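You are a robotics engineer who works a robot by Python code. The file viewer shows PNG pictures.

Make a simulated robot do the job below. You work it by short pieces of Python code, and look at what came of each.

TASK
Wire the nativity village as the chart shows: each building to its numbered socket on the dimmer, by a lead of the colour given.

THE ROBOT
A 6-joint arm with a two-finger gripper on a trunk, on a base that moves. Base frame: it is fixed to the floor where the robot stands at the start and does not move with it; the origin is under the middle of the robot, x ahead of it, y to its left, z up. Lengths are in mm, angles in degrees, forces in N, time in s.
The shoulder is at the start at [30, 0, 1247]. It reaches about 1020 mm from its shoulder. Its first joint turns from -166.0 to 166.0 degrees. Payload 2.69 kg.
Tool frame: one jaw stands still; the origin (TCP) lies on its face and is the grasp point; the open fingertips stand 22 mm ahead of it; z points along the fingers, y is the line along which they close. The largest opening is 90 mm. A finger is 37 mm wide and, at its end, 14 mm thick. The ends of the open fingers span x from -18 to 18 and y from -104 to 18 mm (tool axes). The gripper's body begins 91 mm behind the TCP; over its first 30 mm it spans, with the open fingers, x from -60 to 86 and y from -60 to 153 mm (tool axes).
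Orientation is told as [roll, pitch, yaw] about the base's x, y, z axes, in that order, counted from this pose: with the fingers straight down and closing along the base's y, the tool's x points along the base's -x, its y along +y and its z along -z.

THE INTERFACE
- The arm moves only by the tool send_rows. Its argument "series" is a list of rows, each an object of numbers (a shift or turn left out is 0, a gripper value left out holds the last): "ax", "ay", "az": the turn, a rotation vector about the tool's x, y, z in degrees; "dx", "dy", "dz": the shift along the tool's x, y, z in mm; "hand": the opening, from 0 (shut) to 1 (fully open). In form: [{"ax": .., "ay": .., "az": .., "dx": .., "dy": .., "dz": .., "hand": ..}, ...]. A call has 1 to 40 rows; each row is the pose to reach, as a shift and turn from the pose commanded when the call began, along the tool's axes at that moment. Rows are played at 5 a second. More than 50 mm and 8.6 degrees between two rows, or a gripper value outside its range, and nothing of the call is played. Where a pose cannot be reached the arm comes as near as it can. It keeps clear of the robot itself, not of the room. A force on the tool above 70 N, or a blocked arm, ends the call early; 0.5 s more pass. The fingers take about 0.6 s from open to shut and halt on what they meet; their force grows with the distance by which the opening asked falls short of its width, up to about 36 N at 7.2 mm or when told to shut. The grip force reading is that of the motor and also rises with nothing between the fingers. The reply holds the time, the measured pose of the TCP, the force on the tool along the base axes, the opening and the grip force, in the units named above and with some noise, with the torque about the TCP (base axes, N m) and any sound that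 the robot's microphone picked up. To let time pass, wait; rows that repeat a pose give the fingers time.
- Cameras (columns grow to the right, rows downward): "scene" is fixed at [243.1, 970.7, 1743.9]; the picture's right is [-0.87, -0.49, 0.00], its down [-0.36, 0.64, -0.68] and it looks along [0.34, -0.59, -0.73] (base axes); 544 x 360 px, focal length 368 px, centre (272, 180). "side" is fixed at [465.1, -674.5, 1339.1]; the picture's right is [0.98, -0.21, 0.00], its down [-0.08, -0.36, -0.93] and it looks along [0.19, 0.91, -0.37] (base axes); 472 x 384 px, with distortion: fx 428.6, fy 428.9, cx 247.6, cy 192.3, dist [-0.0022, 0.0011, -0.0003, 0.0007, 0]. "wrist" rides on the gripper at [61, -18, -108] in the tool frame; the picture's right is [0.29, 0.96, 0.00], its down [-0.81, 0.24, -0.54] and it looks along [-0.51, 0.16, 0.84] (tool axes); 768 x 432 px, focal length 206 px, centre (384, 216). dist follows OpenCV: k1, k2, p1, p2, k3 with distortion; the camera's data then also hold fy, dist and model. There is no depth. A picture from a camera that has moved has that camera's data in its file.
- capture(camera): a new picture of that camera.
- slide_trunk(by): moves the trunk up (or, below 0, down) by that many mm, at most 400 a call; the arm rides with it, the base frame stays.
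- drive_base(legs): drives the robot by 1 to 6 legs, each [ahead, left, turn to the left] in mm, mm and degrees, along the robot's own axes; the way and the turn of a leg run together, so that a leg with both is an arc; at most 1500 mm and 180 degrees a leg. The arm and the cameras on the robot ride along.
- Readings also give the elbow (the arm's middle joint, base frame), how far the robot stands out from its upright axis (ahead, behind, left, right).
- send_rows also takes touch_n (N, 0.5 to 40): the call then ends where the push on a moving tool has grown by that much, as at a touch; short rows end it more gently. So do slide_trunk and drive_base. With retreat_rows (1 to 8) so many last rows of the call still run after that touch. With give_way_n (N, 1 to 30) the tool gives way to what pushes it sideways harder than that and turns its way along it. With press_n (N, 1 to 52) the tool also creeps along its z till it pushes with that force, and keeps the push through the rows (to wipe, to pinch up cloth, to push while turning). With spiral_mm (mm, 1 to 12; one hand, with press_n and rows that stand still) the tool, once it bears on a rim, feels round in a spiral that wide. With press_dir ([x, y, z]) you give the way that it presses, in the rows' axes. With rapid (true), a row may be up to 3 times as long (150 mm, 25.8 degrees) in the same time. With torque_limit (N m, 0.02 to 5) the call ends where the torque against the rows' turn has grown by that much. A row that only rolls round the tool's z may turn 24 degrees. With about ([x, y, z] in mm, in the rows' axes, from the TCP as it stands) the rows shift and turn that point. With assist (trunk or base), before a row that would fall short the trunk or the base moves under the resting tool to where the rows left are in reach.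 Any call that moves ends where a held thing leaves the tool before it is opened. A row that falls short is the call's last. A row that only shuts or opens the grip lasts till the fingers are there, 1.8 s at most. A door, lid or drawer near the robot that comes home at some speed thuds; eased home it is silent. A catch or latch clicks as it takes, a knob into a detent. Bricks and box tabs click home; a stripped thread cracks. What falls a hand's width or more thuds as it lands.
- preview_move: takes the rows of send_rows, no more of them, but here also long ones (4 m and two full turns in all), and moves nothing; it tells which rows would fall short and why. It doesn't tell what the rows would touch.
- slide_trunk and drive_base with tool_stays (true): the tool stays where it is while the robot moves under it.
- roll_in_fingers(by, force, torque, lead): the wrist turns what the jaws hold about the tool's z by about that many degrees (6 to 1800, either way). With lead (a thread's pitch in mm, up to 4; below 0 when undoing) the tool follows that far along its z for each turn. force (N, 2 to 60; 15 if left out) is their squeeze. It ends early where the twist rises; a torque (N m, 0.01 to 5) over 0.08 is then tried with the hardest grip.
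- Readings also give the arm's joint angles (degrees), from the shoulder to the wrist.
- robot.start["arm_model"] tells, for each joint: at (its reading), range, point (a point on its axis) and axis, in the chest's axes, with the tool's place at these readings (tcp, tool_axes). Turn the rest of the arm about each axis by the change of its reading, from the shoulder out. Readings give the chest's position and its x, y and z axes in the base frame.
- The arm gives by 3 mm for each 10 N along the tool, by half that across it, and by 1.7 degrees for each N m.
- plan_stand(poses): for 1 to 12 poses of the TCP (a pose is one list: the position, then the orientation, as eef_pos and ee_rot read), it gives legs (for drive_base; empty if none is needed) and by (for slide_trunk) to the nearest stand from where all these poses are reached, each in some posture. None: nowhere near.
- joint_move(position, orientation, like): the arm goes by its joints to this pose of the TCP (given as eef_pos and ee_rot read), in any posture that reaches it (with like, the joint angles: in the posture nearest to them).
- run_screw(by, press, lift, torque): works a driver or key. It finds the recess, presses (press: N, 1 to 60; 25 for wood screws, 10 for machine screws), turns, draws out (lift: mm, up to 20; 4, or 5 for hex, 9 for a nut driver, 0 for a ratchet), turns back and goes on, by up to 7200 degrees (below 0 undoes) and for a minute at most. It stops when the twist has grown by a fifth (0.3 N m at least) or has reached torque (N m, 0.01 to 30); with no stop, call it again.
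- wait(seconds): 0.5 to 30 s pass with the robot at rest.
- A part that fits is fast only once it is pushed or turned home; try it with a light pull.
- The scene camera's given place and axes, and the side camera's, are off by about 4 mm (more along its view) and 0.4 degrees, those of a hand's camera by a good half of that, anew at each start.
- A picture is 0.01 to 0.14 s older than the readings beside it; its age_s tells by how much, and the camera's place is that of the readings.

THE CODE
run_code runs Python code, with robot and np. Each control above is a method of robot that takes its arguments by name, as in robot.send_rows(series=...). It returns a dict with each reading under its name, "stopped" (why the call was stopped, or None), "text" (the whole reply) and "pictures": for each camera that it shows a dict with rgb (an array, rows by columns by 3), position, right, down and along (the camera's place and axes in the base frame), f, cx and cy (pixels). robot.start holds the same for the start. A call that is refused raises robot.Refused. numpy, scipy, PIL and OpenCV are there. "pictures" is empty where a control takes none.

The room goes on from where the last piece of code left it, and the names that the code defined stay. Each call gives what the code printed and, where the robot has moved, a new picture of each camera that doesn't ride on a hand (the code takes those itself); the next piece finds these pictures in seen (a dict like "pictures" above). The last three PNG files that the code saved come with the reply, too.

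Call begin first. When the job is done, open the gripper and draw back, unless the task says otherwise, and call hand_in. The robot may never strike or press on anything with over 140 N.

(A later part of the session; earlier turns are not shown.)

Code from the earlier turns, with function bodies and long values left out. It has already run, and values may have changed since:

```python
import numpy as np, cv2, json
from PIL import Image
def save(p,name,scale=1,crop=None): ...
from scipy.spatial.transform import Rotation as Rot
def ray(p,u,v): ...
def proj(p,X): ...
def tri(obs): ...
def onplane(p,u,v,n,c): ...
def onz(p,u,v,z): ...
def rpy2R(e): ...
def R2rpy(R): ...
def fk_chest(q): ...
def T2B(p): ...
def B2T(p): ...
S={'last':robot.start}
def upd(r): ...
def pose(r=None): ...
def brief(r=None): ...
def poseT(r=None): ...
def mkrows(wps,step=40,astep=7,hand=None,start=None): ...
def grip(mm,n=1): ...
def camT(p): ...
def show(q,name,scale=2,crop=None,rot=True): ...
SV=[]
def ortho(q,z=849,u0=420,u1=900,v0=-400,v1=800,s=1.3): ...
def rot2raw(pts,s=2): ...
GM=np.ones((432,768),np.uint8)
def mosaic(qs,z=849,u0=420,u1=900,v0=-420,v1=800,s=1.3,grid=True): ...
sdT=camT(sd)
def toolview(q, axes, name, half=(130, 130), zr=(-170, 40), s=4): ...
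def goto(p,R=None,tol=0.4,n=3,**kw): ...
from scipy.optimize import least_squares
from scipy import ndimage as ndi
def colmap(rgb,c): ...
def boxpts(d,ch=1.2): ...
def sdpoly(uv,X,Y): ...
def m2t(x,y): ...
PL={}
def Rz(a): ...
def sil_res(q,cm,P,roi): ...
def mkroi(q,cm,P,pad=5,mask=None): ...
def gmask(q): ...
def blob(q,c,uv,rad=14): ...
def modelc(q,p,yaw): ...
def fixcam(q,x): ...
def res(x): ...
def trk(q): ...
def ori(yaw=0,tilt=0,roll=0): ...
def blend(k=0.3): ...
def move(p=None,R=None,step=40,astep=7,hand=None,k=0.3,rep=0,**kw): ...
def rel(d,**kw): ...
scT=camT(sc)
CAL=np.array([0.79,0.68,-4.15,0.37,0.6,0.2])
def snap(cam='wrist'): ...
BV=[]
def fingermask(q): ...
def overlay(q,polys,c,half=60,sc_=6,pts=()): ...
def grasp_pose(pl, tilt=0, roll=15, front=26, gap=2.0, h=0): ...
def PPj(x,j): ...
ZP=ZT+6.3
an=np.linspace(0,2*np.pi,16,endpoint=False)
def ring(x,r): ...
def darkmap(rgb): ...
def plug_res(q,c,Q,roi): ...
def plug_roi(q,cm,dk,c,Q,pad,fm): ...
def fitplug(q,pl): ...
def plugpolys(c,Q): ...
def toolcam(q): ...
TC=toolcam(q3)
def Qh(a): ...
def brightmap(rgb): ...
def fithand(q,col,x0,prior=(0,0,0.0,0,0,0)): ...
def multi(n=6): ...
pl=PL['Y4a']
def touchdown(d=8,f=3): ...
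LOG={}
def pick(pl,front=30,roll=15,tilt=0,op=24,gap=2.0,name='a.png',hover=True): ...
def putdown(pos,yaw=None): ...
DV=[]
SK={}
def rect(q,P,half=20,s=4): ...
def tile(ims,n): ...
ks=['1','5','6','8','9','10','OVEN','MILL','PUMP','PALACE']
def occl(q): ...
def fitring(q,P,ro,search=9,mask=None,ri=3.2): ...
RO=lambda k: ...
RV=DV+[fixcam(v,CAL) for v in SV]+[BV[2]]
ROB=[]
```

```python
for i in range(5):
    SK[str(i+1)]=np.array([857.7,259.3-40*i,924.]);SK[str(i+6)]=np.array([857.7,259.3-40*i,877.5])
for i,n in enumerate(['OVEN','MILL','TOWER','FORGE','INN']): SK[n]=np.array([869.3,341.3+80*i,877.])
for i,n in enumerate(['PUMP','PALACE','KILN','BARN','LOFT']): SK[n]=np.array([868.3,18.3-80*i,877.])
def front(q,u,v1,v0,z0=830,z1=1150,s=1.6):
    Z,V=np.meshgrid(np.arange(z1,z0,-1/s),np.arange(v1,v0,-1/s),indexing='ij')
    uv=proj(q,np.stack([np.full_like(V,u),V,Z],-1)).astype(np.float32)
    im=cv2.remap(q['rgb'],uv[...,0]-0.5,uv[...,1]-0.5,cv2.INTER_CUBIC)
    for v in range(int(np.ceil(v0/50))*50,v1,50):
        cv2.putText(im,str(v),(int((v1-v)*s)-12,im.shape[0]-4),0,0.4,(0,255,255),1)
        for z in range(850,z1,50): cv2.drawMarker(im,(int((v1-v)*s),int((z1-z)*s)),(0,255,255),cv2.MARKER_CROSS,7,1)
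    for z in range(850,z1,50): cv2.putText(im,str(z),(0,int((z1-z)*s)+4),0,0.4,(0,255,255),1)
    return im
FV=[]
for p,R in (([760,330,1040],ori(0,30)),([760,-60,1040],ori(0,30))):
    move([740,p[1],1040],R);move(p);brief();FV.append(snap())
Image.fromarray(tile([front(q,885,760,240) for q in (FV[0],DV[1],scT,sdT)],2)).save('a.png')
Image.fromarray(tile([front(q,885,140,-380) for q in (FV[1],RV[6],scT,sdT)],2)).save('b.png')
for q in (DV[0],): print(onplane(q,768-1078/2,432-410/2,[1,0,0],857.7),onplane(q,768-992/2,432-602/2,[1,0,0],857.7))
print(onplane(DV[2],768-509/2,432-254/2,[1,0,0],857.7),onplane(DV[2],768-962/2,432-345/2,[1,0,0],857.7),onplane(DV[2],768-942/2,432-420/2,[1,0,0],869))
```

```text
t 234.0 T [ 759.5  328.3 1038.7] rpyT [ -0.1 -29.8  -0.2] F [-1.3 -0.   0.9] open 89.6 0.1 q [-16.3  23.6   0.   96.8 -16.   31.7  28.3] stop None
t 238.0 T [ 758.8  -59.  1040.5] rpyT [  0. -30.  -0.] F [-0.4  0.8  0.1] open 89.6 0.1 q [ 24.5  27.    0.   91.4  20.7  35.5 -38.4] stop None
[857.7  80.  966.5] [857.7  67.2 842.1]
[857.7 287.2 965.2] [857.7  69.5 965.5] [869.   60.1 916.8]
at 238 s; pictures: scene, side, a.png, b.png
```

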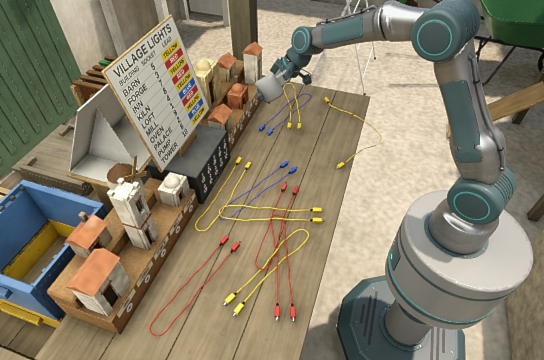

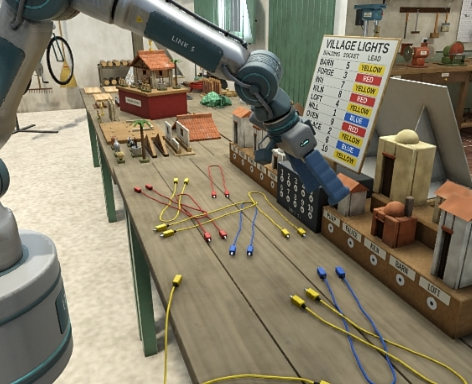

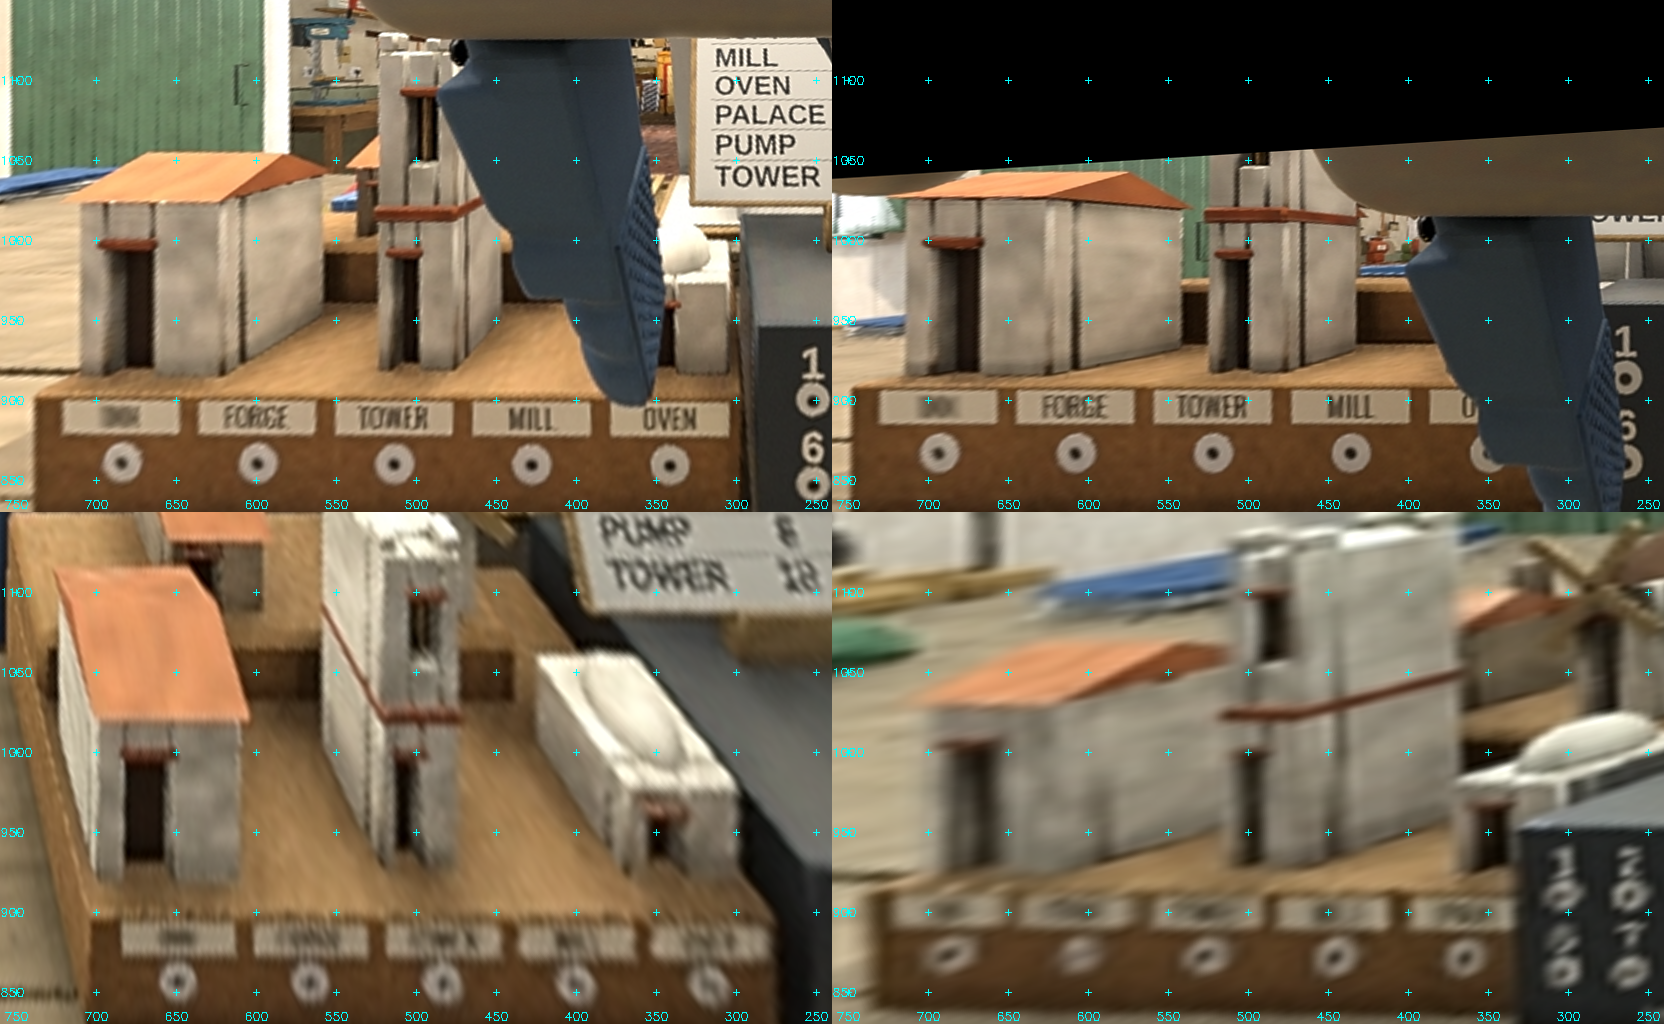

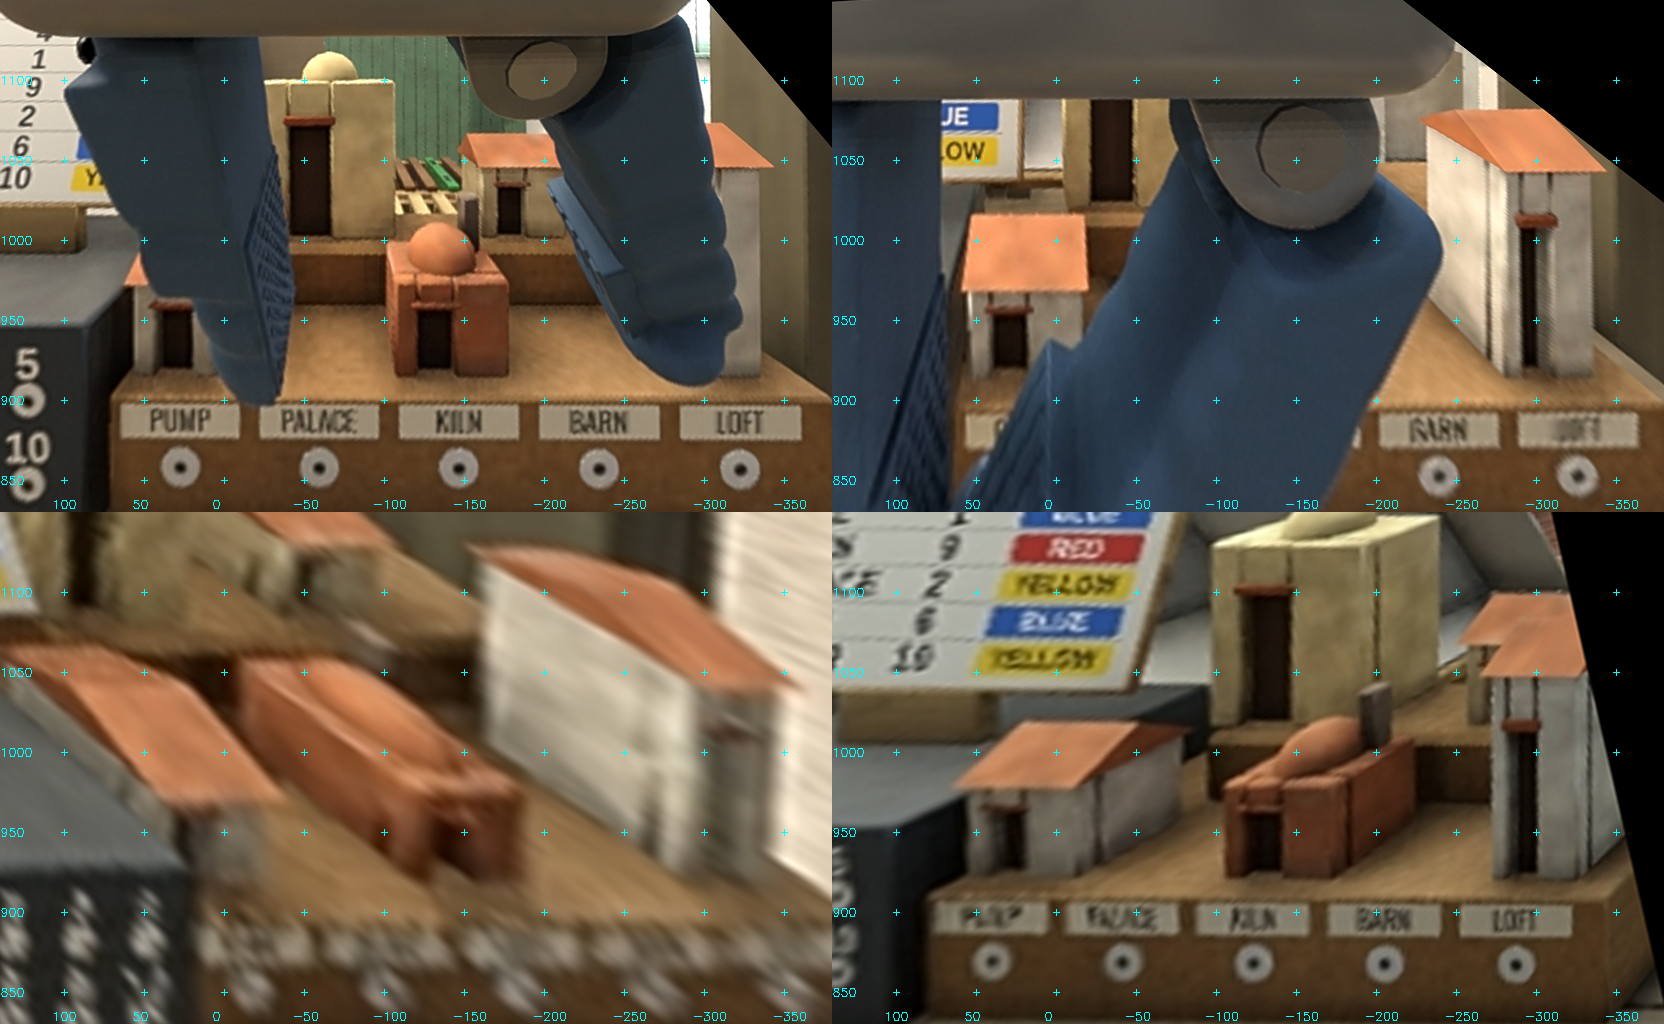

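```python
ENV={'platL':(869,1030,295,706,842,917),'platR':(868.3,1030,-348,63,842,917),'dimmer':(857.7,985,68,290,842,966),
'INN':(880,950,608,712,917,1050),'TOWER':(881,940,472,527,917,1135),'OVEN':(882,945,304,378,917,979),'OVENd':(893,935,318,364,917,1005),
'PUMP':(880,950,-20,58,917,974),'PUMPr':(895,935,-20,58,917,1000),'KILN':(882,945,-179,-105,917,981),'KILNd':(893,945,-165,-115,917,1010),'LOFT':(880,950,-340,-272,917,1070),
'backL':(930,1030,295,706,917,1150),'backR':(945,1030,-348,63,917,1130),'chart':(940,1020,20,330,1003,1100),'chart2':(963,1020,20,330,1100,1310),'post':(928,960,135,225,966,1010)}
def gbox(x0,x1,y0,y1,z0,z1,st=6):
    g=[np.linspace(a,b,max(2,int(abs(b-a)/st)+1)) for a,b in((x0,x1),(y0,y1),(z0,z1))];return np.stack(np.meshgrid(*g),-1).reshape(-1,3)
quad=np.array([(-61,-120),(-36,-165),(20,-137),(-7,-88)],float)
bc=np.array([[*(quad[i]+(quad[(i+1)%4]-quad[i])*t)] for i in range(4) for t in np.linspace(0,1,8)])
rs=np.random.RandomState(0).randn(300,3);rs/=np.linalg.norm(rs,axis=1)[:,None]
GP={'fix':gbox(-18,18,0,20,-91,14),'mov':np.vstack([gbox(-23,23,-34,-12,-7,9),gbox(-18,18,-50,-20,-45,-7),gbox(-18,18,-66,-30,-90,-45)]),
'motor':gbox(-27,27,-60,26,-142,-93),'block':gbox(-46,-26,-18,20,-130,-91),'flange':np.array([[34*np.cos(a),34*np.sin(a),z] for a in an for z in(-130,-150,-175,-200)]),
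'big':np.vstack([np.c_[bc[:,0],np.full(len(bc),y),bc[:,1]] for y in range(100,157,8)]+[gbox(-18,18,30,100,-180,-148)]),'cam':gbox(48,86,-36,0,-140,-100),'wrist':rs*52+[0,0,-243]}
def clear(p,R,skip=(),top=3):
    out=[]
    for g,P in GP.items():
        if g in skip: continue
        X=P@R.T+p
        for e,b in ENV.items():
            lo=np.array(b[::2]);hi=np.array(b[1::2]);d=np.maximum(lo-X,X-hi)
            dist=np.where((d>0).any(1),np.linalg.norm(np.maximum(d,0),axis=1),d.max(1)).min()
            out.append((round(float(dist),1),g,e))
    return sorted(out)[:top]
TIP=np.array([-40,-7.7,11.5])
for k in ['6','10','1','INN','FORGE','TOWER','MILL','OVEN','PUMP','PALACE','KILN','BARN','LOFT']:
    o=[]
    for tilt in (0,4):
        l=[(clear(SK[k]+[10,0,0]-ori(0,tilt,ro)@TIP,ori(0,tilt,ro),('fix','mov','motor'),1)[0],ro) for ro in range(-25,41,5)]
        o.append(max(l,key=lambda a:min(a[0][0],15)-abs(a[1]-12)*0.1))
    print(k,o)
for n,ro in(('Y1b',15),('Y1a',15),('Y1a',25)): print(n,clear(*grasp_pose(PL[n],0,ro,30)))
move([740,60,980],ori(-45,0,0),hand=24/90);move([770,105,930],ori(-91,0,15))
pick(PL['Y1b'])
```

```text
6 [((12.7, 'block', 'dimmer'), 5), ((13.7, 'block', 'dimmer'), 0)]
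10 [((14.0, 'block', 'dimmer'), 0), ((13.7, 'block', 'dimmer'), 0)]
1 [((41.3, 'big', 'backL'), 10), ((50.5, 'big', 'backL'), 10)]
INN [((-5.3, 'block', 'INN'), 10), ((1.9, 'block', 'INN'), 10)]
FORGE [((-4.3, 'block', 'TOWER'), 35), ((2.4, 'big', 'INN'), 35)]
TOWER [((-4.3, 'block', 'TOWER'), 20), ((2.8, 'big', 'INN'), 20)]
MILL [((2.0, 'big', 'TOWER'), 0), ((10.5, 'big', 'INN'), -5)]
OVEN [((-3.3, 'block', 'OVEN'), 15), ((3.9, 'block', 'OVEN'), 15)]
PUMP [((5.5, 'block', 'PUMP'), 0), ((6.4, 'block', 'PUMP'), 0)]
PALACE [((14.3, 'block', 'KILN'), 10), ((15.3, 'block', 'KILN'), 10)]
KILN [((-2.3, 'block', 'KILN'), 10), ((7.7, 'wrist', 'LOFT'), 40)]
BARN [((10.8, 'big', 'KILNd'), 10), ((15.3, 'big', 'KILNd'), 10)]
LOFT [((-4.3, 'block', 'LOFT'), 10), ((2.9, 'block', 'LOFT'), 10)]
Y1b [(3.0, 'big', 'PUMPr'), (6.5, 'big', 'dimmer'), (21.2, 'big', 'PUMP')]
Y1a [(-7.8, 'big', 'chart'), (-3.9, 'big', 'PUMPr'), (-3.5, 'big', 'backR')]
Y1a [(6.7, 'big', 'PUMPr'), (6.7, 'fix', 'dimmer'), (9.8, 'big', 'chart')]
fit [783.6  93.  848.6] -95.5 0.161 d [ 2.8  3.6 -0.2]
fit [784.2  92.7 848.6] -95.9 0.174 d [ 0.6 -0.3  0. ]
z 864.8 860.7 opening 11.9 11.9 36.2
at 252 s; pictures: scene, side, a.png
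```

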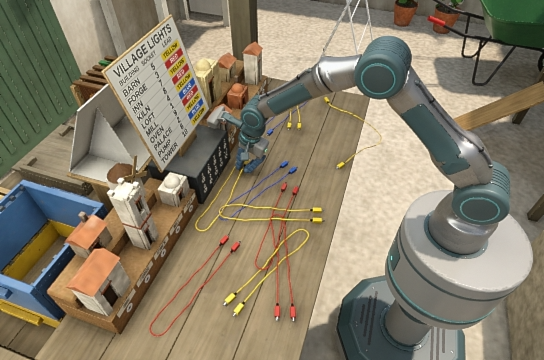

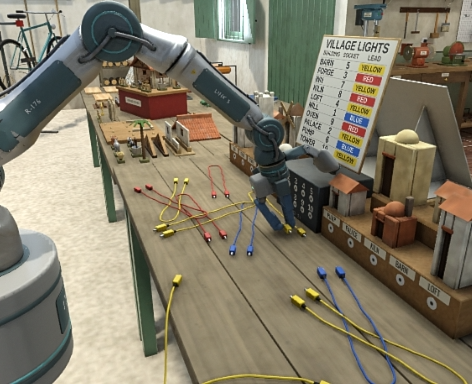

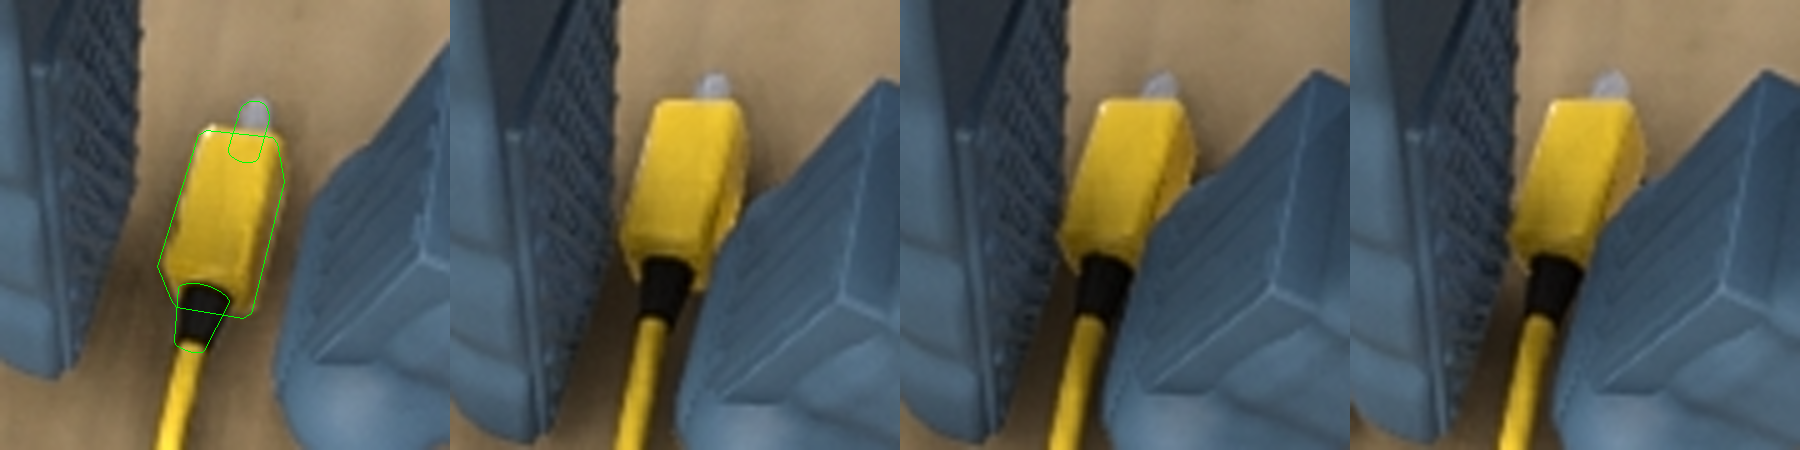

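```python
_move=move
def pathclear(p,R,n=8,skip=()):
    p0,Ra=S['cmd'];rv=Rot.from_matrix(Ra.T@R).as_rotvec()
    n=max(2,int(max(np.linalg.norm(p-p0)/15,np.degrees(np.linalg.norm(rv))/5))+1)
    return min(clear(p0+(p-p0)*t,Ra@Rot.from_rotvec(rv*t).as_matrix(),skip,1)[0] for t in np.linspace(0,1,n+1)[1:])
def move(p=None,R=None,margin=2,**kw):
    p=S['cmd'][0] if p is None else np.array(p,float);R=S['cmd'][1] if R is None else R
    if max(p[0],S['cmd'][0][0])>680 and margin is not None:
        c=pathclear(p,R)
        if c[0]<margin: raise RuntimeError('clearance %s at %s'%(c,p))
    return _move(p,R,**kw)
def views(name='s.png',crop=(130,60,380,345),s=4):
    q=snap('scene');show(q,name,s,crop,False)
move([740,115,905],step=20);move([740,200,920],ori(-20,0,10),step=25);move([790,480,915],ori(0,0,15),step=25);brief()
PL['Y1b']['p'],PL['Y1b']['yaw']=putdown([800,490],0)
move([740,400,1000],ori(0,0,0));views()
```

```text
t 259.6 T [788.4 480.  914.6] rpyT [15.  -0.1  0. ] F [-0.2 -0.9 -0.1] open 11.9 35.9 q [-19.8  53.4   0.   59.7  16.1  62.2  13. ] stop None
at 266 s; pictures: scene, side, s.png
```

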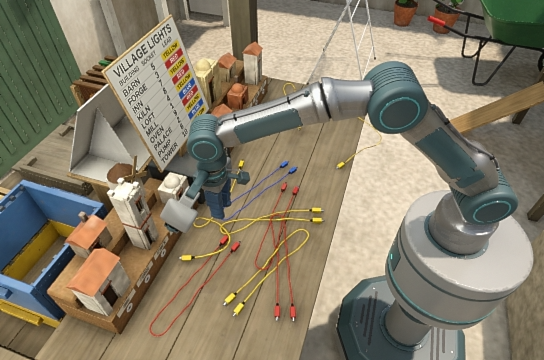

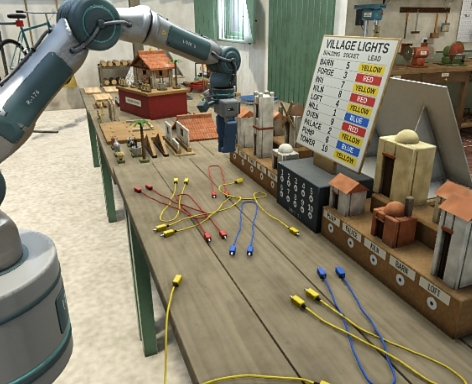

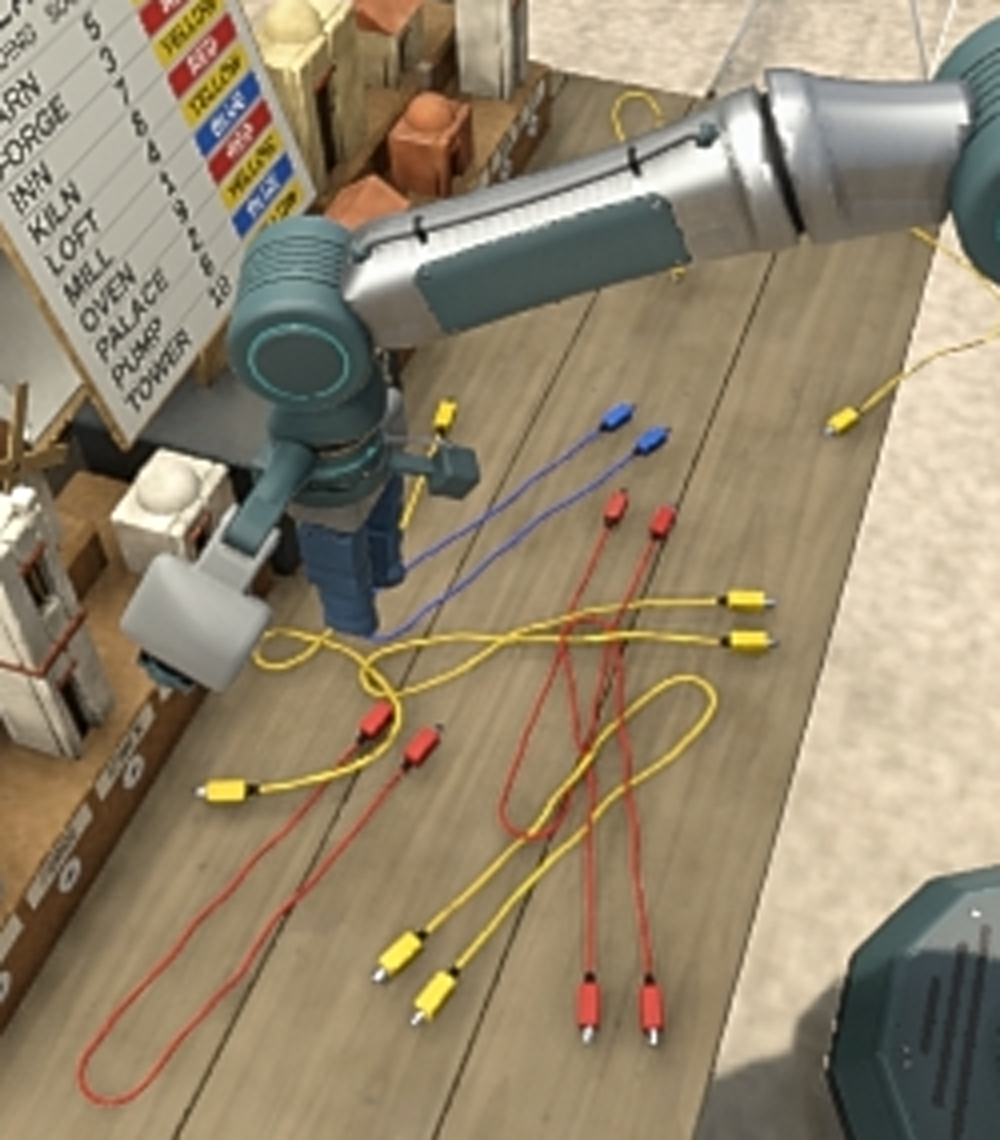

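```python
pl=PL['Y1a']
move([760,90,930],ori(0,0,0),hand=45/90);move([800,100,900]);q=snap();f=fitplug(q,pl);print(f);pl['p'],pl['yaw']=f[:2]
i1=overlay(q,plugpolys(f[0],Rz(f[1])),proj(q,f[0]),60,5)
grip(10)
t=pl['p']+[-10,-5,0];move([t[0],t[1],884]);r=move([t[0],t[1],868],step=1,touch_n=3);brief()
rel([0,0,-0.5],k=0);rel([-10,0,0],step=5,k=0);brief();q=snap();i2=overlay(q,[],proj(TC,[-10,0,20]),60,5)
rel([-55,0,0],step=8,k=0);brief();rel([0,0,30],step=15,hand=45/90);rel([0,25,0])
q=snap();i3=overlay(q,[],proj(TC,[-10,-10,50]),60,5)
Image.fromarray(np.hstack([i1,i2,i3])).save('a.png')
```

```text
(array([807.3,  90.6, 848.6]), np.float64(-83.53837050197171), np.float64(0.11566938776814992))
t 274.2 T [798.9  85.7 875.3] rpyT [-0.2  0.1  0.1] F [ 0.5 -0.2  1.7] open 9.5 0.0 q [ 7.5 50.9  0.  69.7 -0.3 59.3 -7.2] stop stopped in row 13: the force on the tool changed by as much as was asked; the commanded pose now lies on the row's line, as far along as the tool got
t 275.3 T [788.1  85.5 875. ] rpyT [-0.2  0.1  0.1] F [ 0.7 -0.9 -0.2] open 9.5 0.1 q [ 7.7 49.4  0.  72.7 -0.3 57.8 -7.4] stop None
t 277.3 T [732.6  84.3 875.6] rpyT [-0.2  0.1  0.1] F [-0.  -0.1 -1. ] open 9.5 0.0 q [ 8.4 42.4  0.  86.7 -0.3 50.8 -8. ] stop None
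at 279 s; pictures: scene, side, a.png
```

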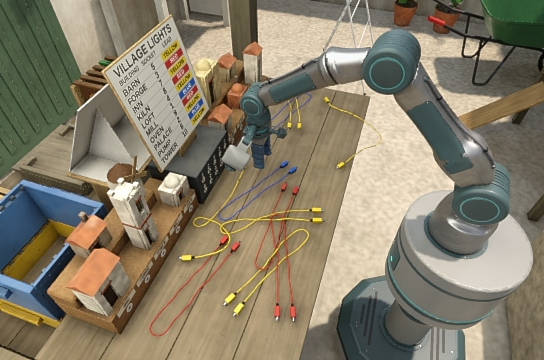

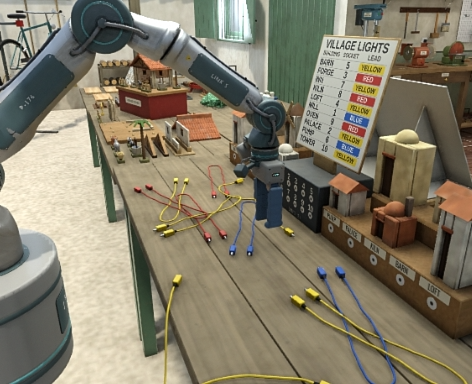

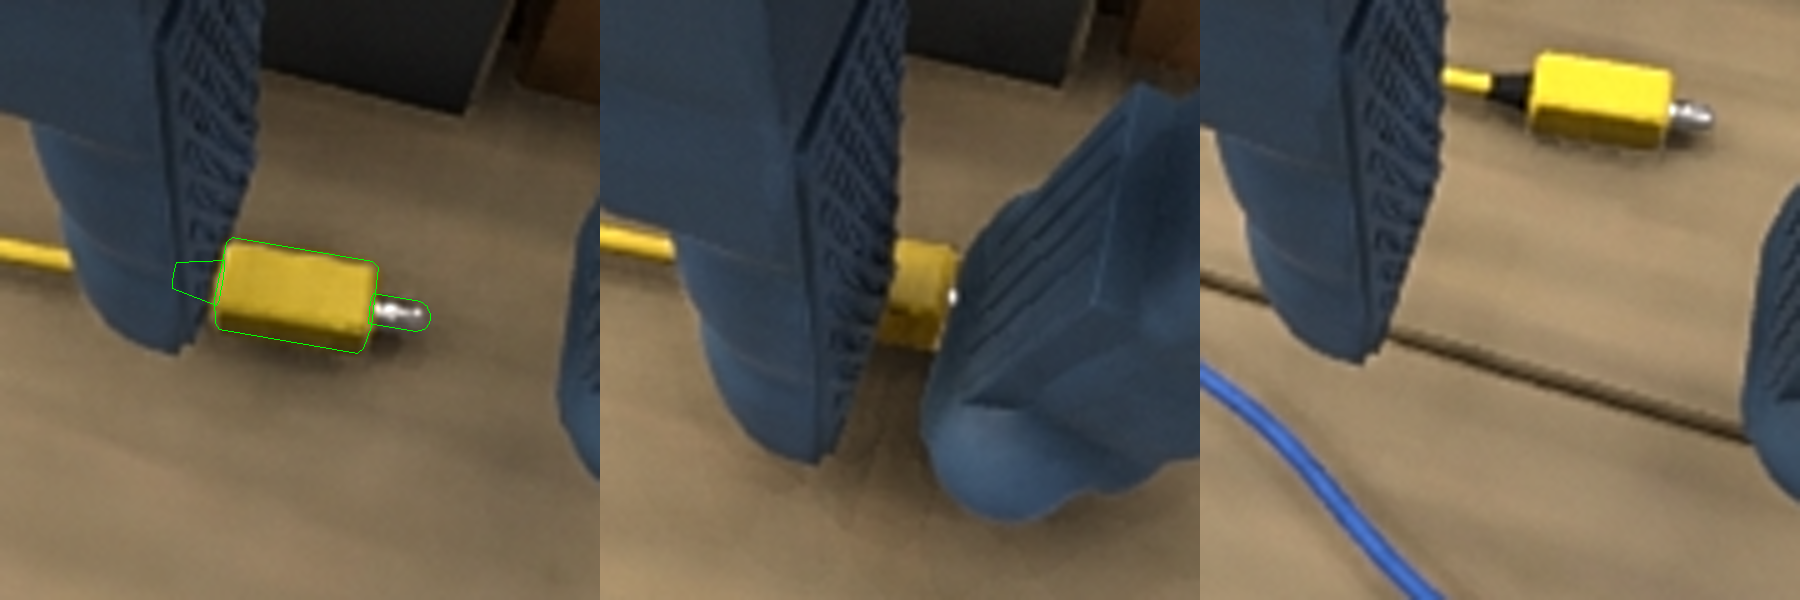

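```python
def locate(q,col,guess,rad=60):
    # plug-like blobs of a colour near guess -> list of (p,yaw,err)
    cm=colmap(q['rgb'],col);dk=darkmap(q['rgb'])*fingermask(q);lab,n=ndi.label(ndi.binary_opening(cm>0.6,np.ones((5,5))));out=[]
    for i in range(1,n+1):
        ys,xs=np.nonzero(lab==i);p=onz(q,xs.mean()+.5,ys.mean()+.5,ZP)
        if np.linalg.norm(p[:2]-np.array(guess[:2]))>rad: continue
        a=modelc(q,p,0)[1]
        if not 0.4<len(xs)/a<1.9: continue
        sc_=[]
        for yaw in range(-180,180,10):
            roi=plug_roi(q,cm,dk,p,Rz(yaw),4,None) if not sc_ else roi
            if not sc_: roi=(*mkroi(q,cm,p+np.array([[x,y,0] for x in(-24,24) for y in(-24,24)]),1),mkroi(q,dk,p+np.array([[x,y,0] for x in(-24,24) for y in(-24,24)]),1)[2])
            sc_.append((np.sum(plug_res(q,p,Rz(yaw),roi)**2),yaw))
        f=fitplug(q,dict(c=col,p=p,yaw=min(sc_)[1]));out.append(f)
    return sorted(out,key=lambda f:np.linalg.norm(f[0][:2]-np.array(guess[:2])))
l=locate(q,'y',pl['p']);print(l);pl['p'],pl['yaw']=l[0][:2]
for ro in(15,18,21):
    p,R=grasp_pose(pl,0,ro,30);print(ro,clear(p,R),clear(p+[0,0,40],R))
```

```text
[(array([792.6,  92.2, 848.6]), np.float64(-81.55114484946999), np.float64(0.15108592327068449))]
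15 [(6.5, 'big', 'dimmer'), (10.0, 'big', 'post'), (11.1, 'big', 'PUMPr')] [(15.7, 'big', 'chart'), (21.5, 'big', 'backR'), (21.5, 'big', 'post')]
18 [(9.9, 'big', 'dimmer'), (16.7, 'big', 'post'), (17.2, 'big', 'PUMPr')] [(22.6, 'big', 'chart'), (28.9, 'big', 'post'), (29.6, 'big', 'backR')]
21 [(13.0, 'big', 'dimmer'), (22.2, 'big', 'PUMPr'), (23.0, 'big', 'post')] [(29.7, 'big', 'chart'), (35.2, 'fix', 'dimmer'), (37.1, 'big', 'post')]
at 279 s; pictures: none, as the robot has not moved
```

```python
move([730,110,930],ori(-81,0,16),hand=24/90)
pick(pl,roll=16)
move([750,110,900],step=20);move([760,107,895],ori(0,0,12))
def tipfit(q,col,z=11.0,x0=None):
    x0=[-17,-7.7,z,0,0,-17] if x0 is None else x0
    x,e=fithand(q,col,x0,(0,0,10,0.05,0.5,0.2));return x,e
xh,e=tipfit(LOG['held'],'y');print(xh,e)
tip=xh[:3]+Qh(xh[3:])@[23,0,0];print(tip)
R=ori(0,0,12);move(SK['10']-[14,0,0]-R@tip,R,step=15);brief()
q=snap();f=fitring(q,SK['10'],9.5,5);print(f, q['tcp']+q['R']@tip)
t=toolcam(q)
i1=overlay(t,plugpolys(xh[:3],Qh(xh[3:])),proj(t,tip),45,8)
i2=overlay(q,[f[0]+np.c_[np.zeros(16),9.5*np.cos(an),9.5*np.sin(an)]],proj(t,tip),45,8,[f[0]])
Image.fromarray(np.hstack([i1,i2])).save('b.png')
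```

```text
fit [794.3  93.9 848.6] -82.9 0.165 d [1.7 1.7 0. ]
fit [795.1  93.6 848.6] -85.0 0.182 d [ 0.8 -0.2  0. ]
z 864.7 860.9 opening 11.8 11.8 35.3
STOPPED: stopped in row 3: the held thing left the tool; the commanded pose is now the measured one
[-18.2  -7.4  11.   -2.1  -1.7 -12.9] 0.1800468041193118
[-41.2  -8.2  10.3]
t 295.4 T [803.1 105.8 889.1] rpyT [12.2  0.1  0.3] F [-0.4  0.1  1. ] open 0.0 27.7 q [ 10.1  51.6   0.   66.9  13.4  64.1 -16.3] stop None
(array([857.7, 100.3, 879.1]), np.float64(0.9249522570909838), np.float64(0.8513135830072667)) [843.9 100.  876.9]
at 295 s; pictures: scene, side, a.png, b.png
```

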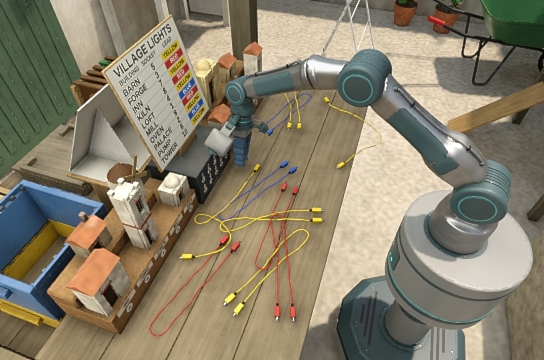

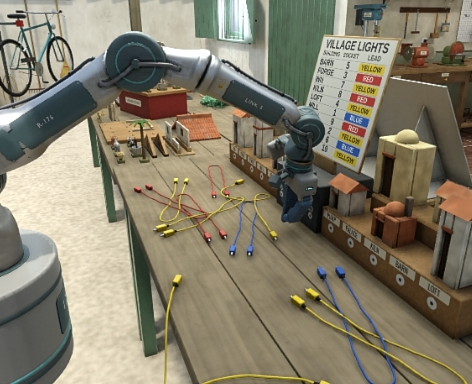

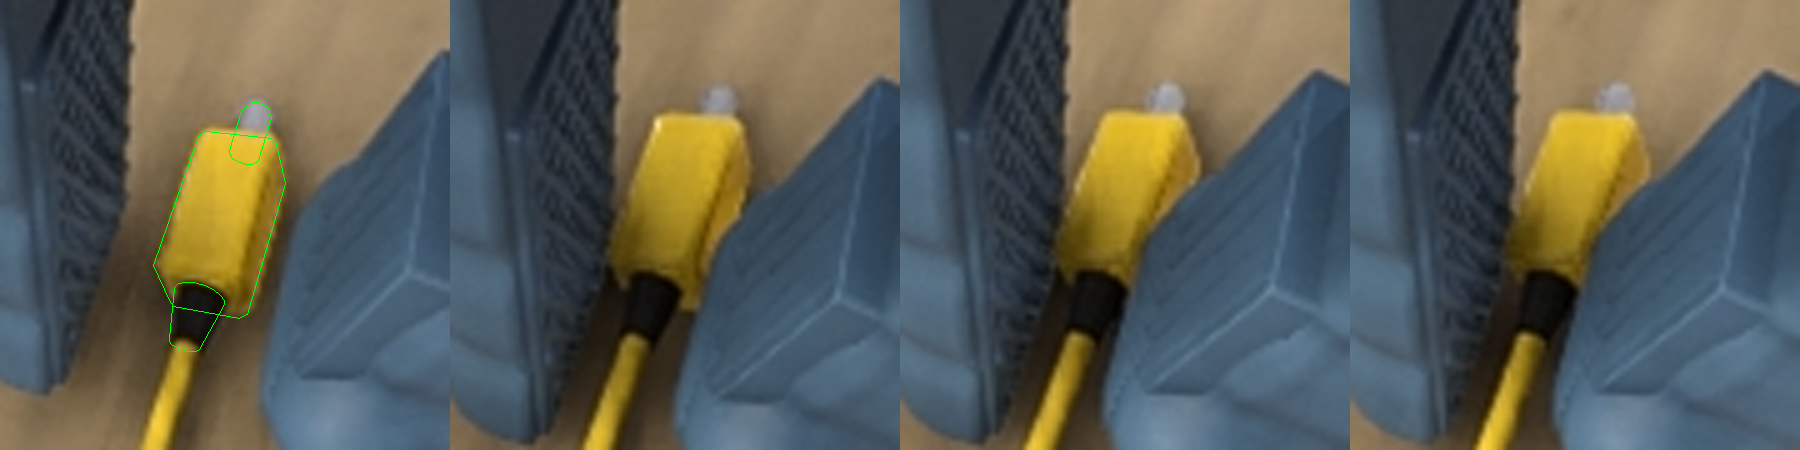

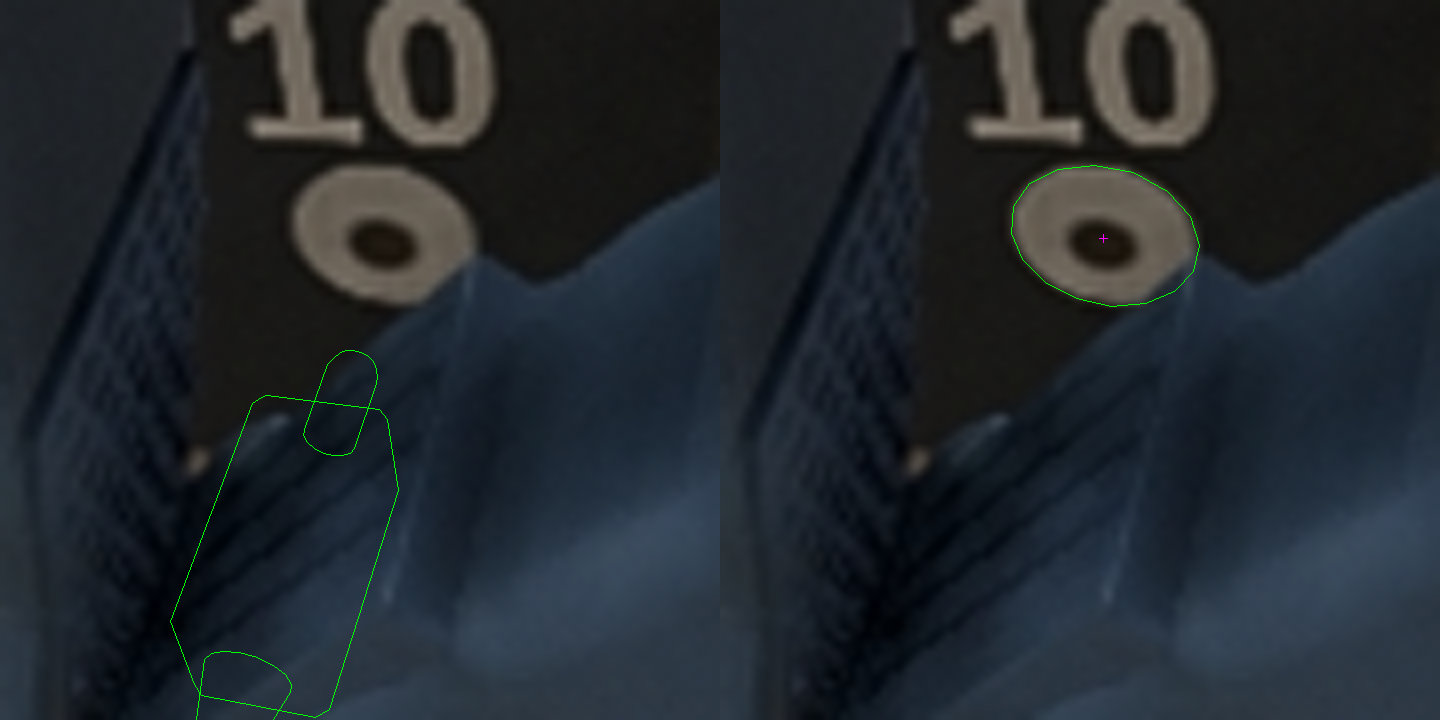

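```python
print(LOG['held']['tcp'])
_mv=move
def move(p=None,R=None,**kw):
    r=_mv(p,R,**kw)
    if r['stopped'] and 'touch' not in r['stopped'] and 'as much as was asked' not in r['stopped']: raise RuntimeError(r['stopped'])
    return r
move([760,110,930],ori(0,0,0),hand=60/90);move([790,130,960]);q=snap()
g=onz(scT,257,167,ZP);l=locate(q,'y',g);print(g,l);pl['p'],pl['yaw']=l[0][:2]
show(q,'a.png')
```

```text
[800.9 111.8 872.9]
[756.   79.4 848.6] [(array([750. ,  91.2, 848.6]), np.float64(-97.50957201518852), np.float64(0.1827130824505827))]
at 297 s; pictures: scene, side, a.png
```

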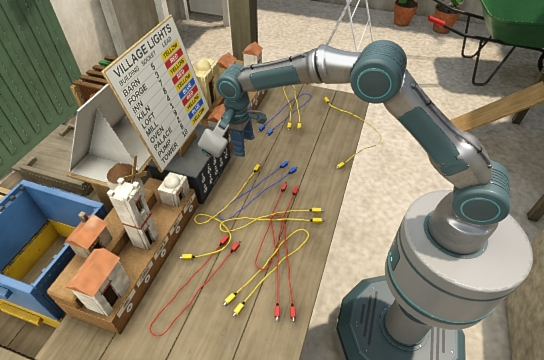

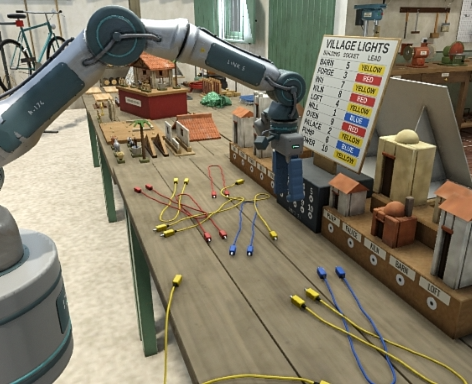

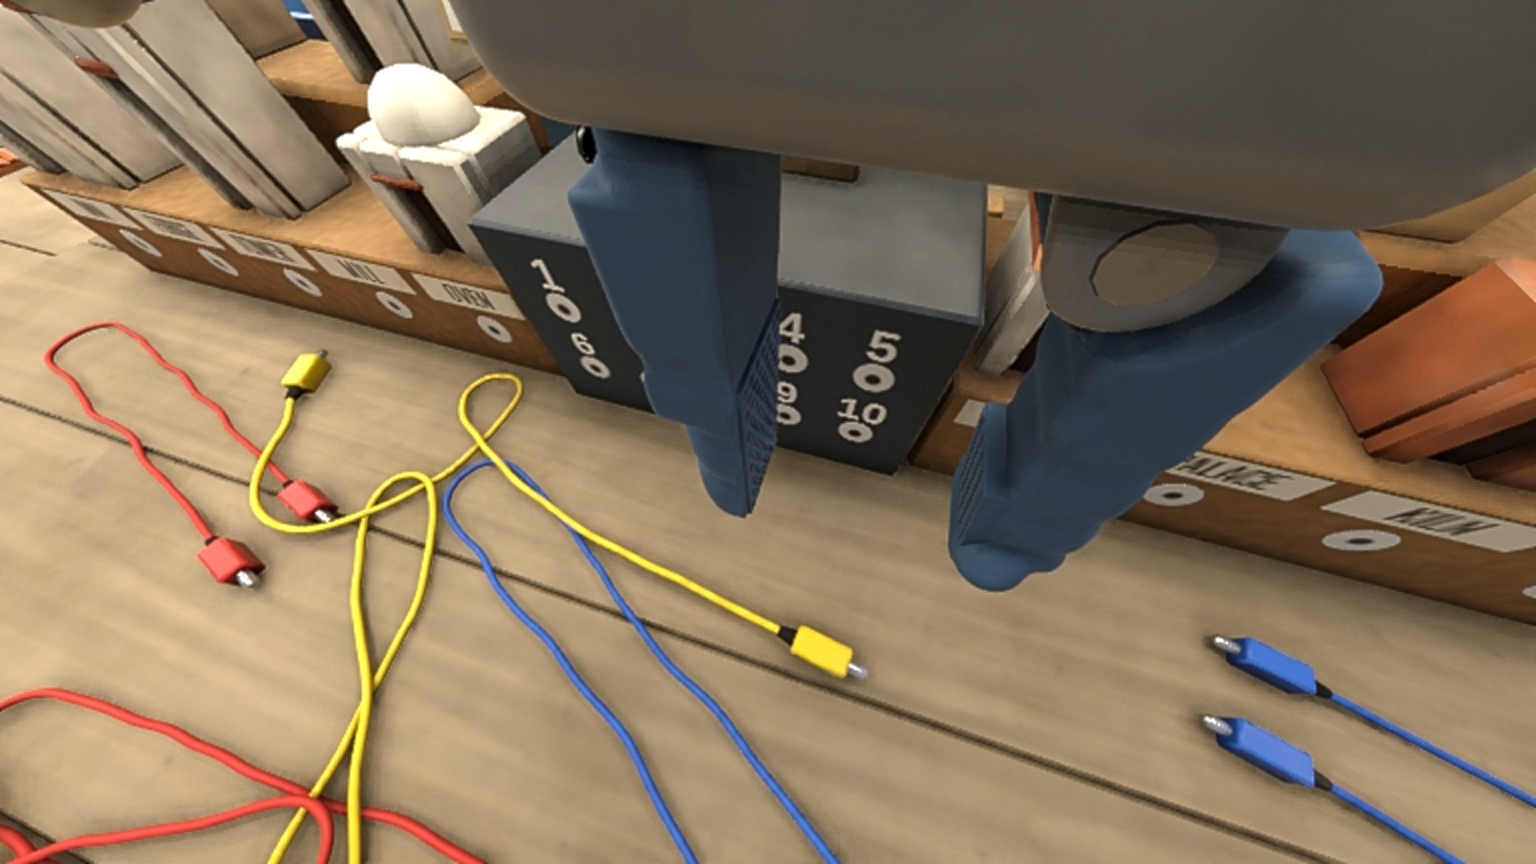

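```python
move([740,110,930],ori(-97,0,15),hand=24/90)
pick(pl,front=26,roll=15)
ims=[];c=proj(TC,[-14,-7,11])
for i in range(4):
    r=upd(robot.wait(seconds=2));print(r['opening'],r['finger_force']);ims.append(overlay(snap(),[],c,36,6))
for d in ([-30,0,5],[30,0,-5],[-30,0,5],[30,0,-5]):
    r=rel(d,step=30,k=0);print(r['opening']);ims.append(overlay(snap(),[],c,36,6))
Image.fromarray(tile(ims,4)).save('b.png')
```

```text
fit [750.5  92.4 848.6] -97.3 0.178 d [0.4 1.2 0. ]
fit [750.7  92.6 848.6] -97.4 0.186 d [0.2 0.2 0. ]
z 863.4 860.9 opening 11.9 11.9 36.2
11.9 35.5
11.9 36.6
11.9 35.8
11.9 36.2
11.9
11.9
11.9
11.9
at 321 s; pictures: scene, side, a.png, b.png
```

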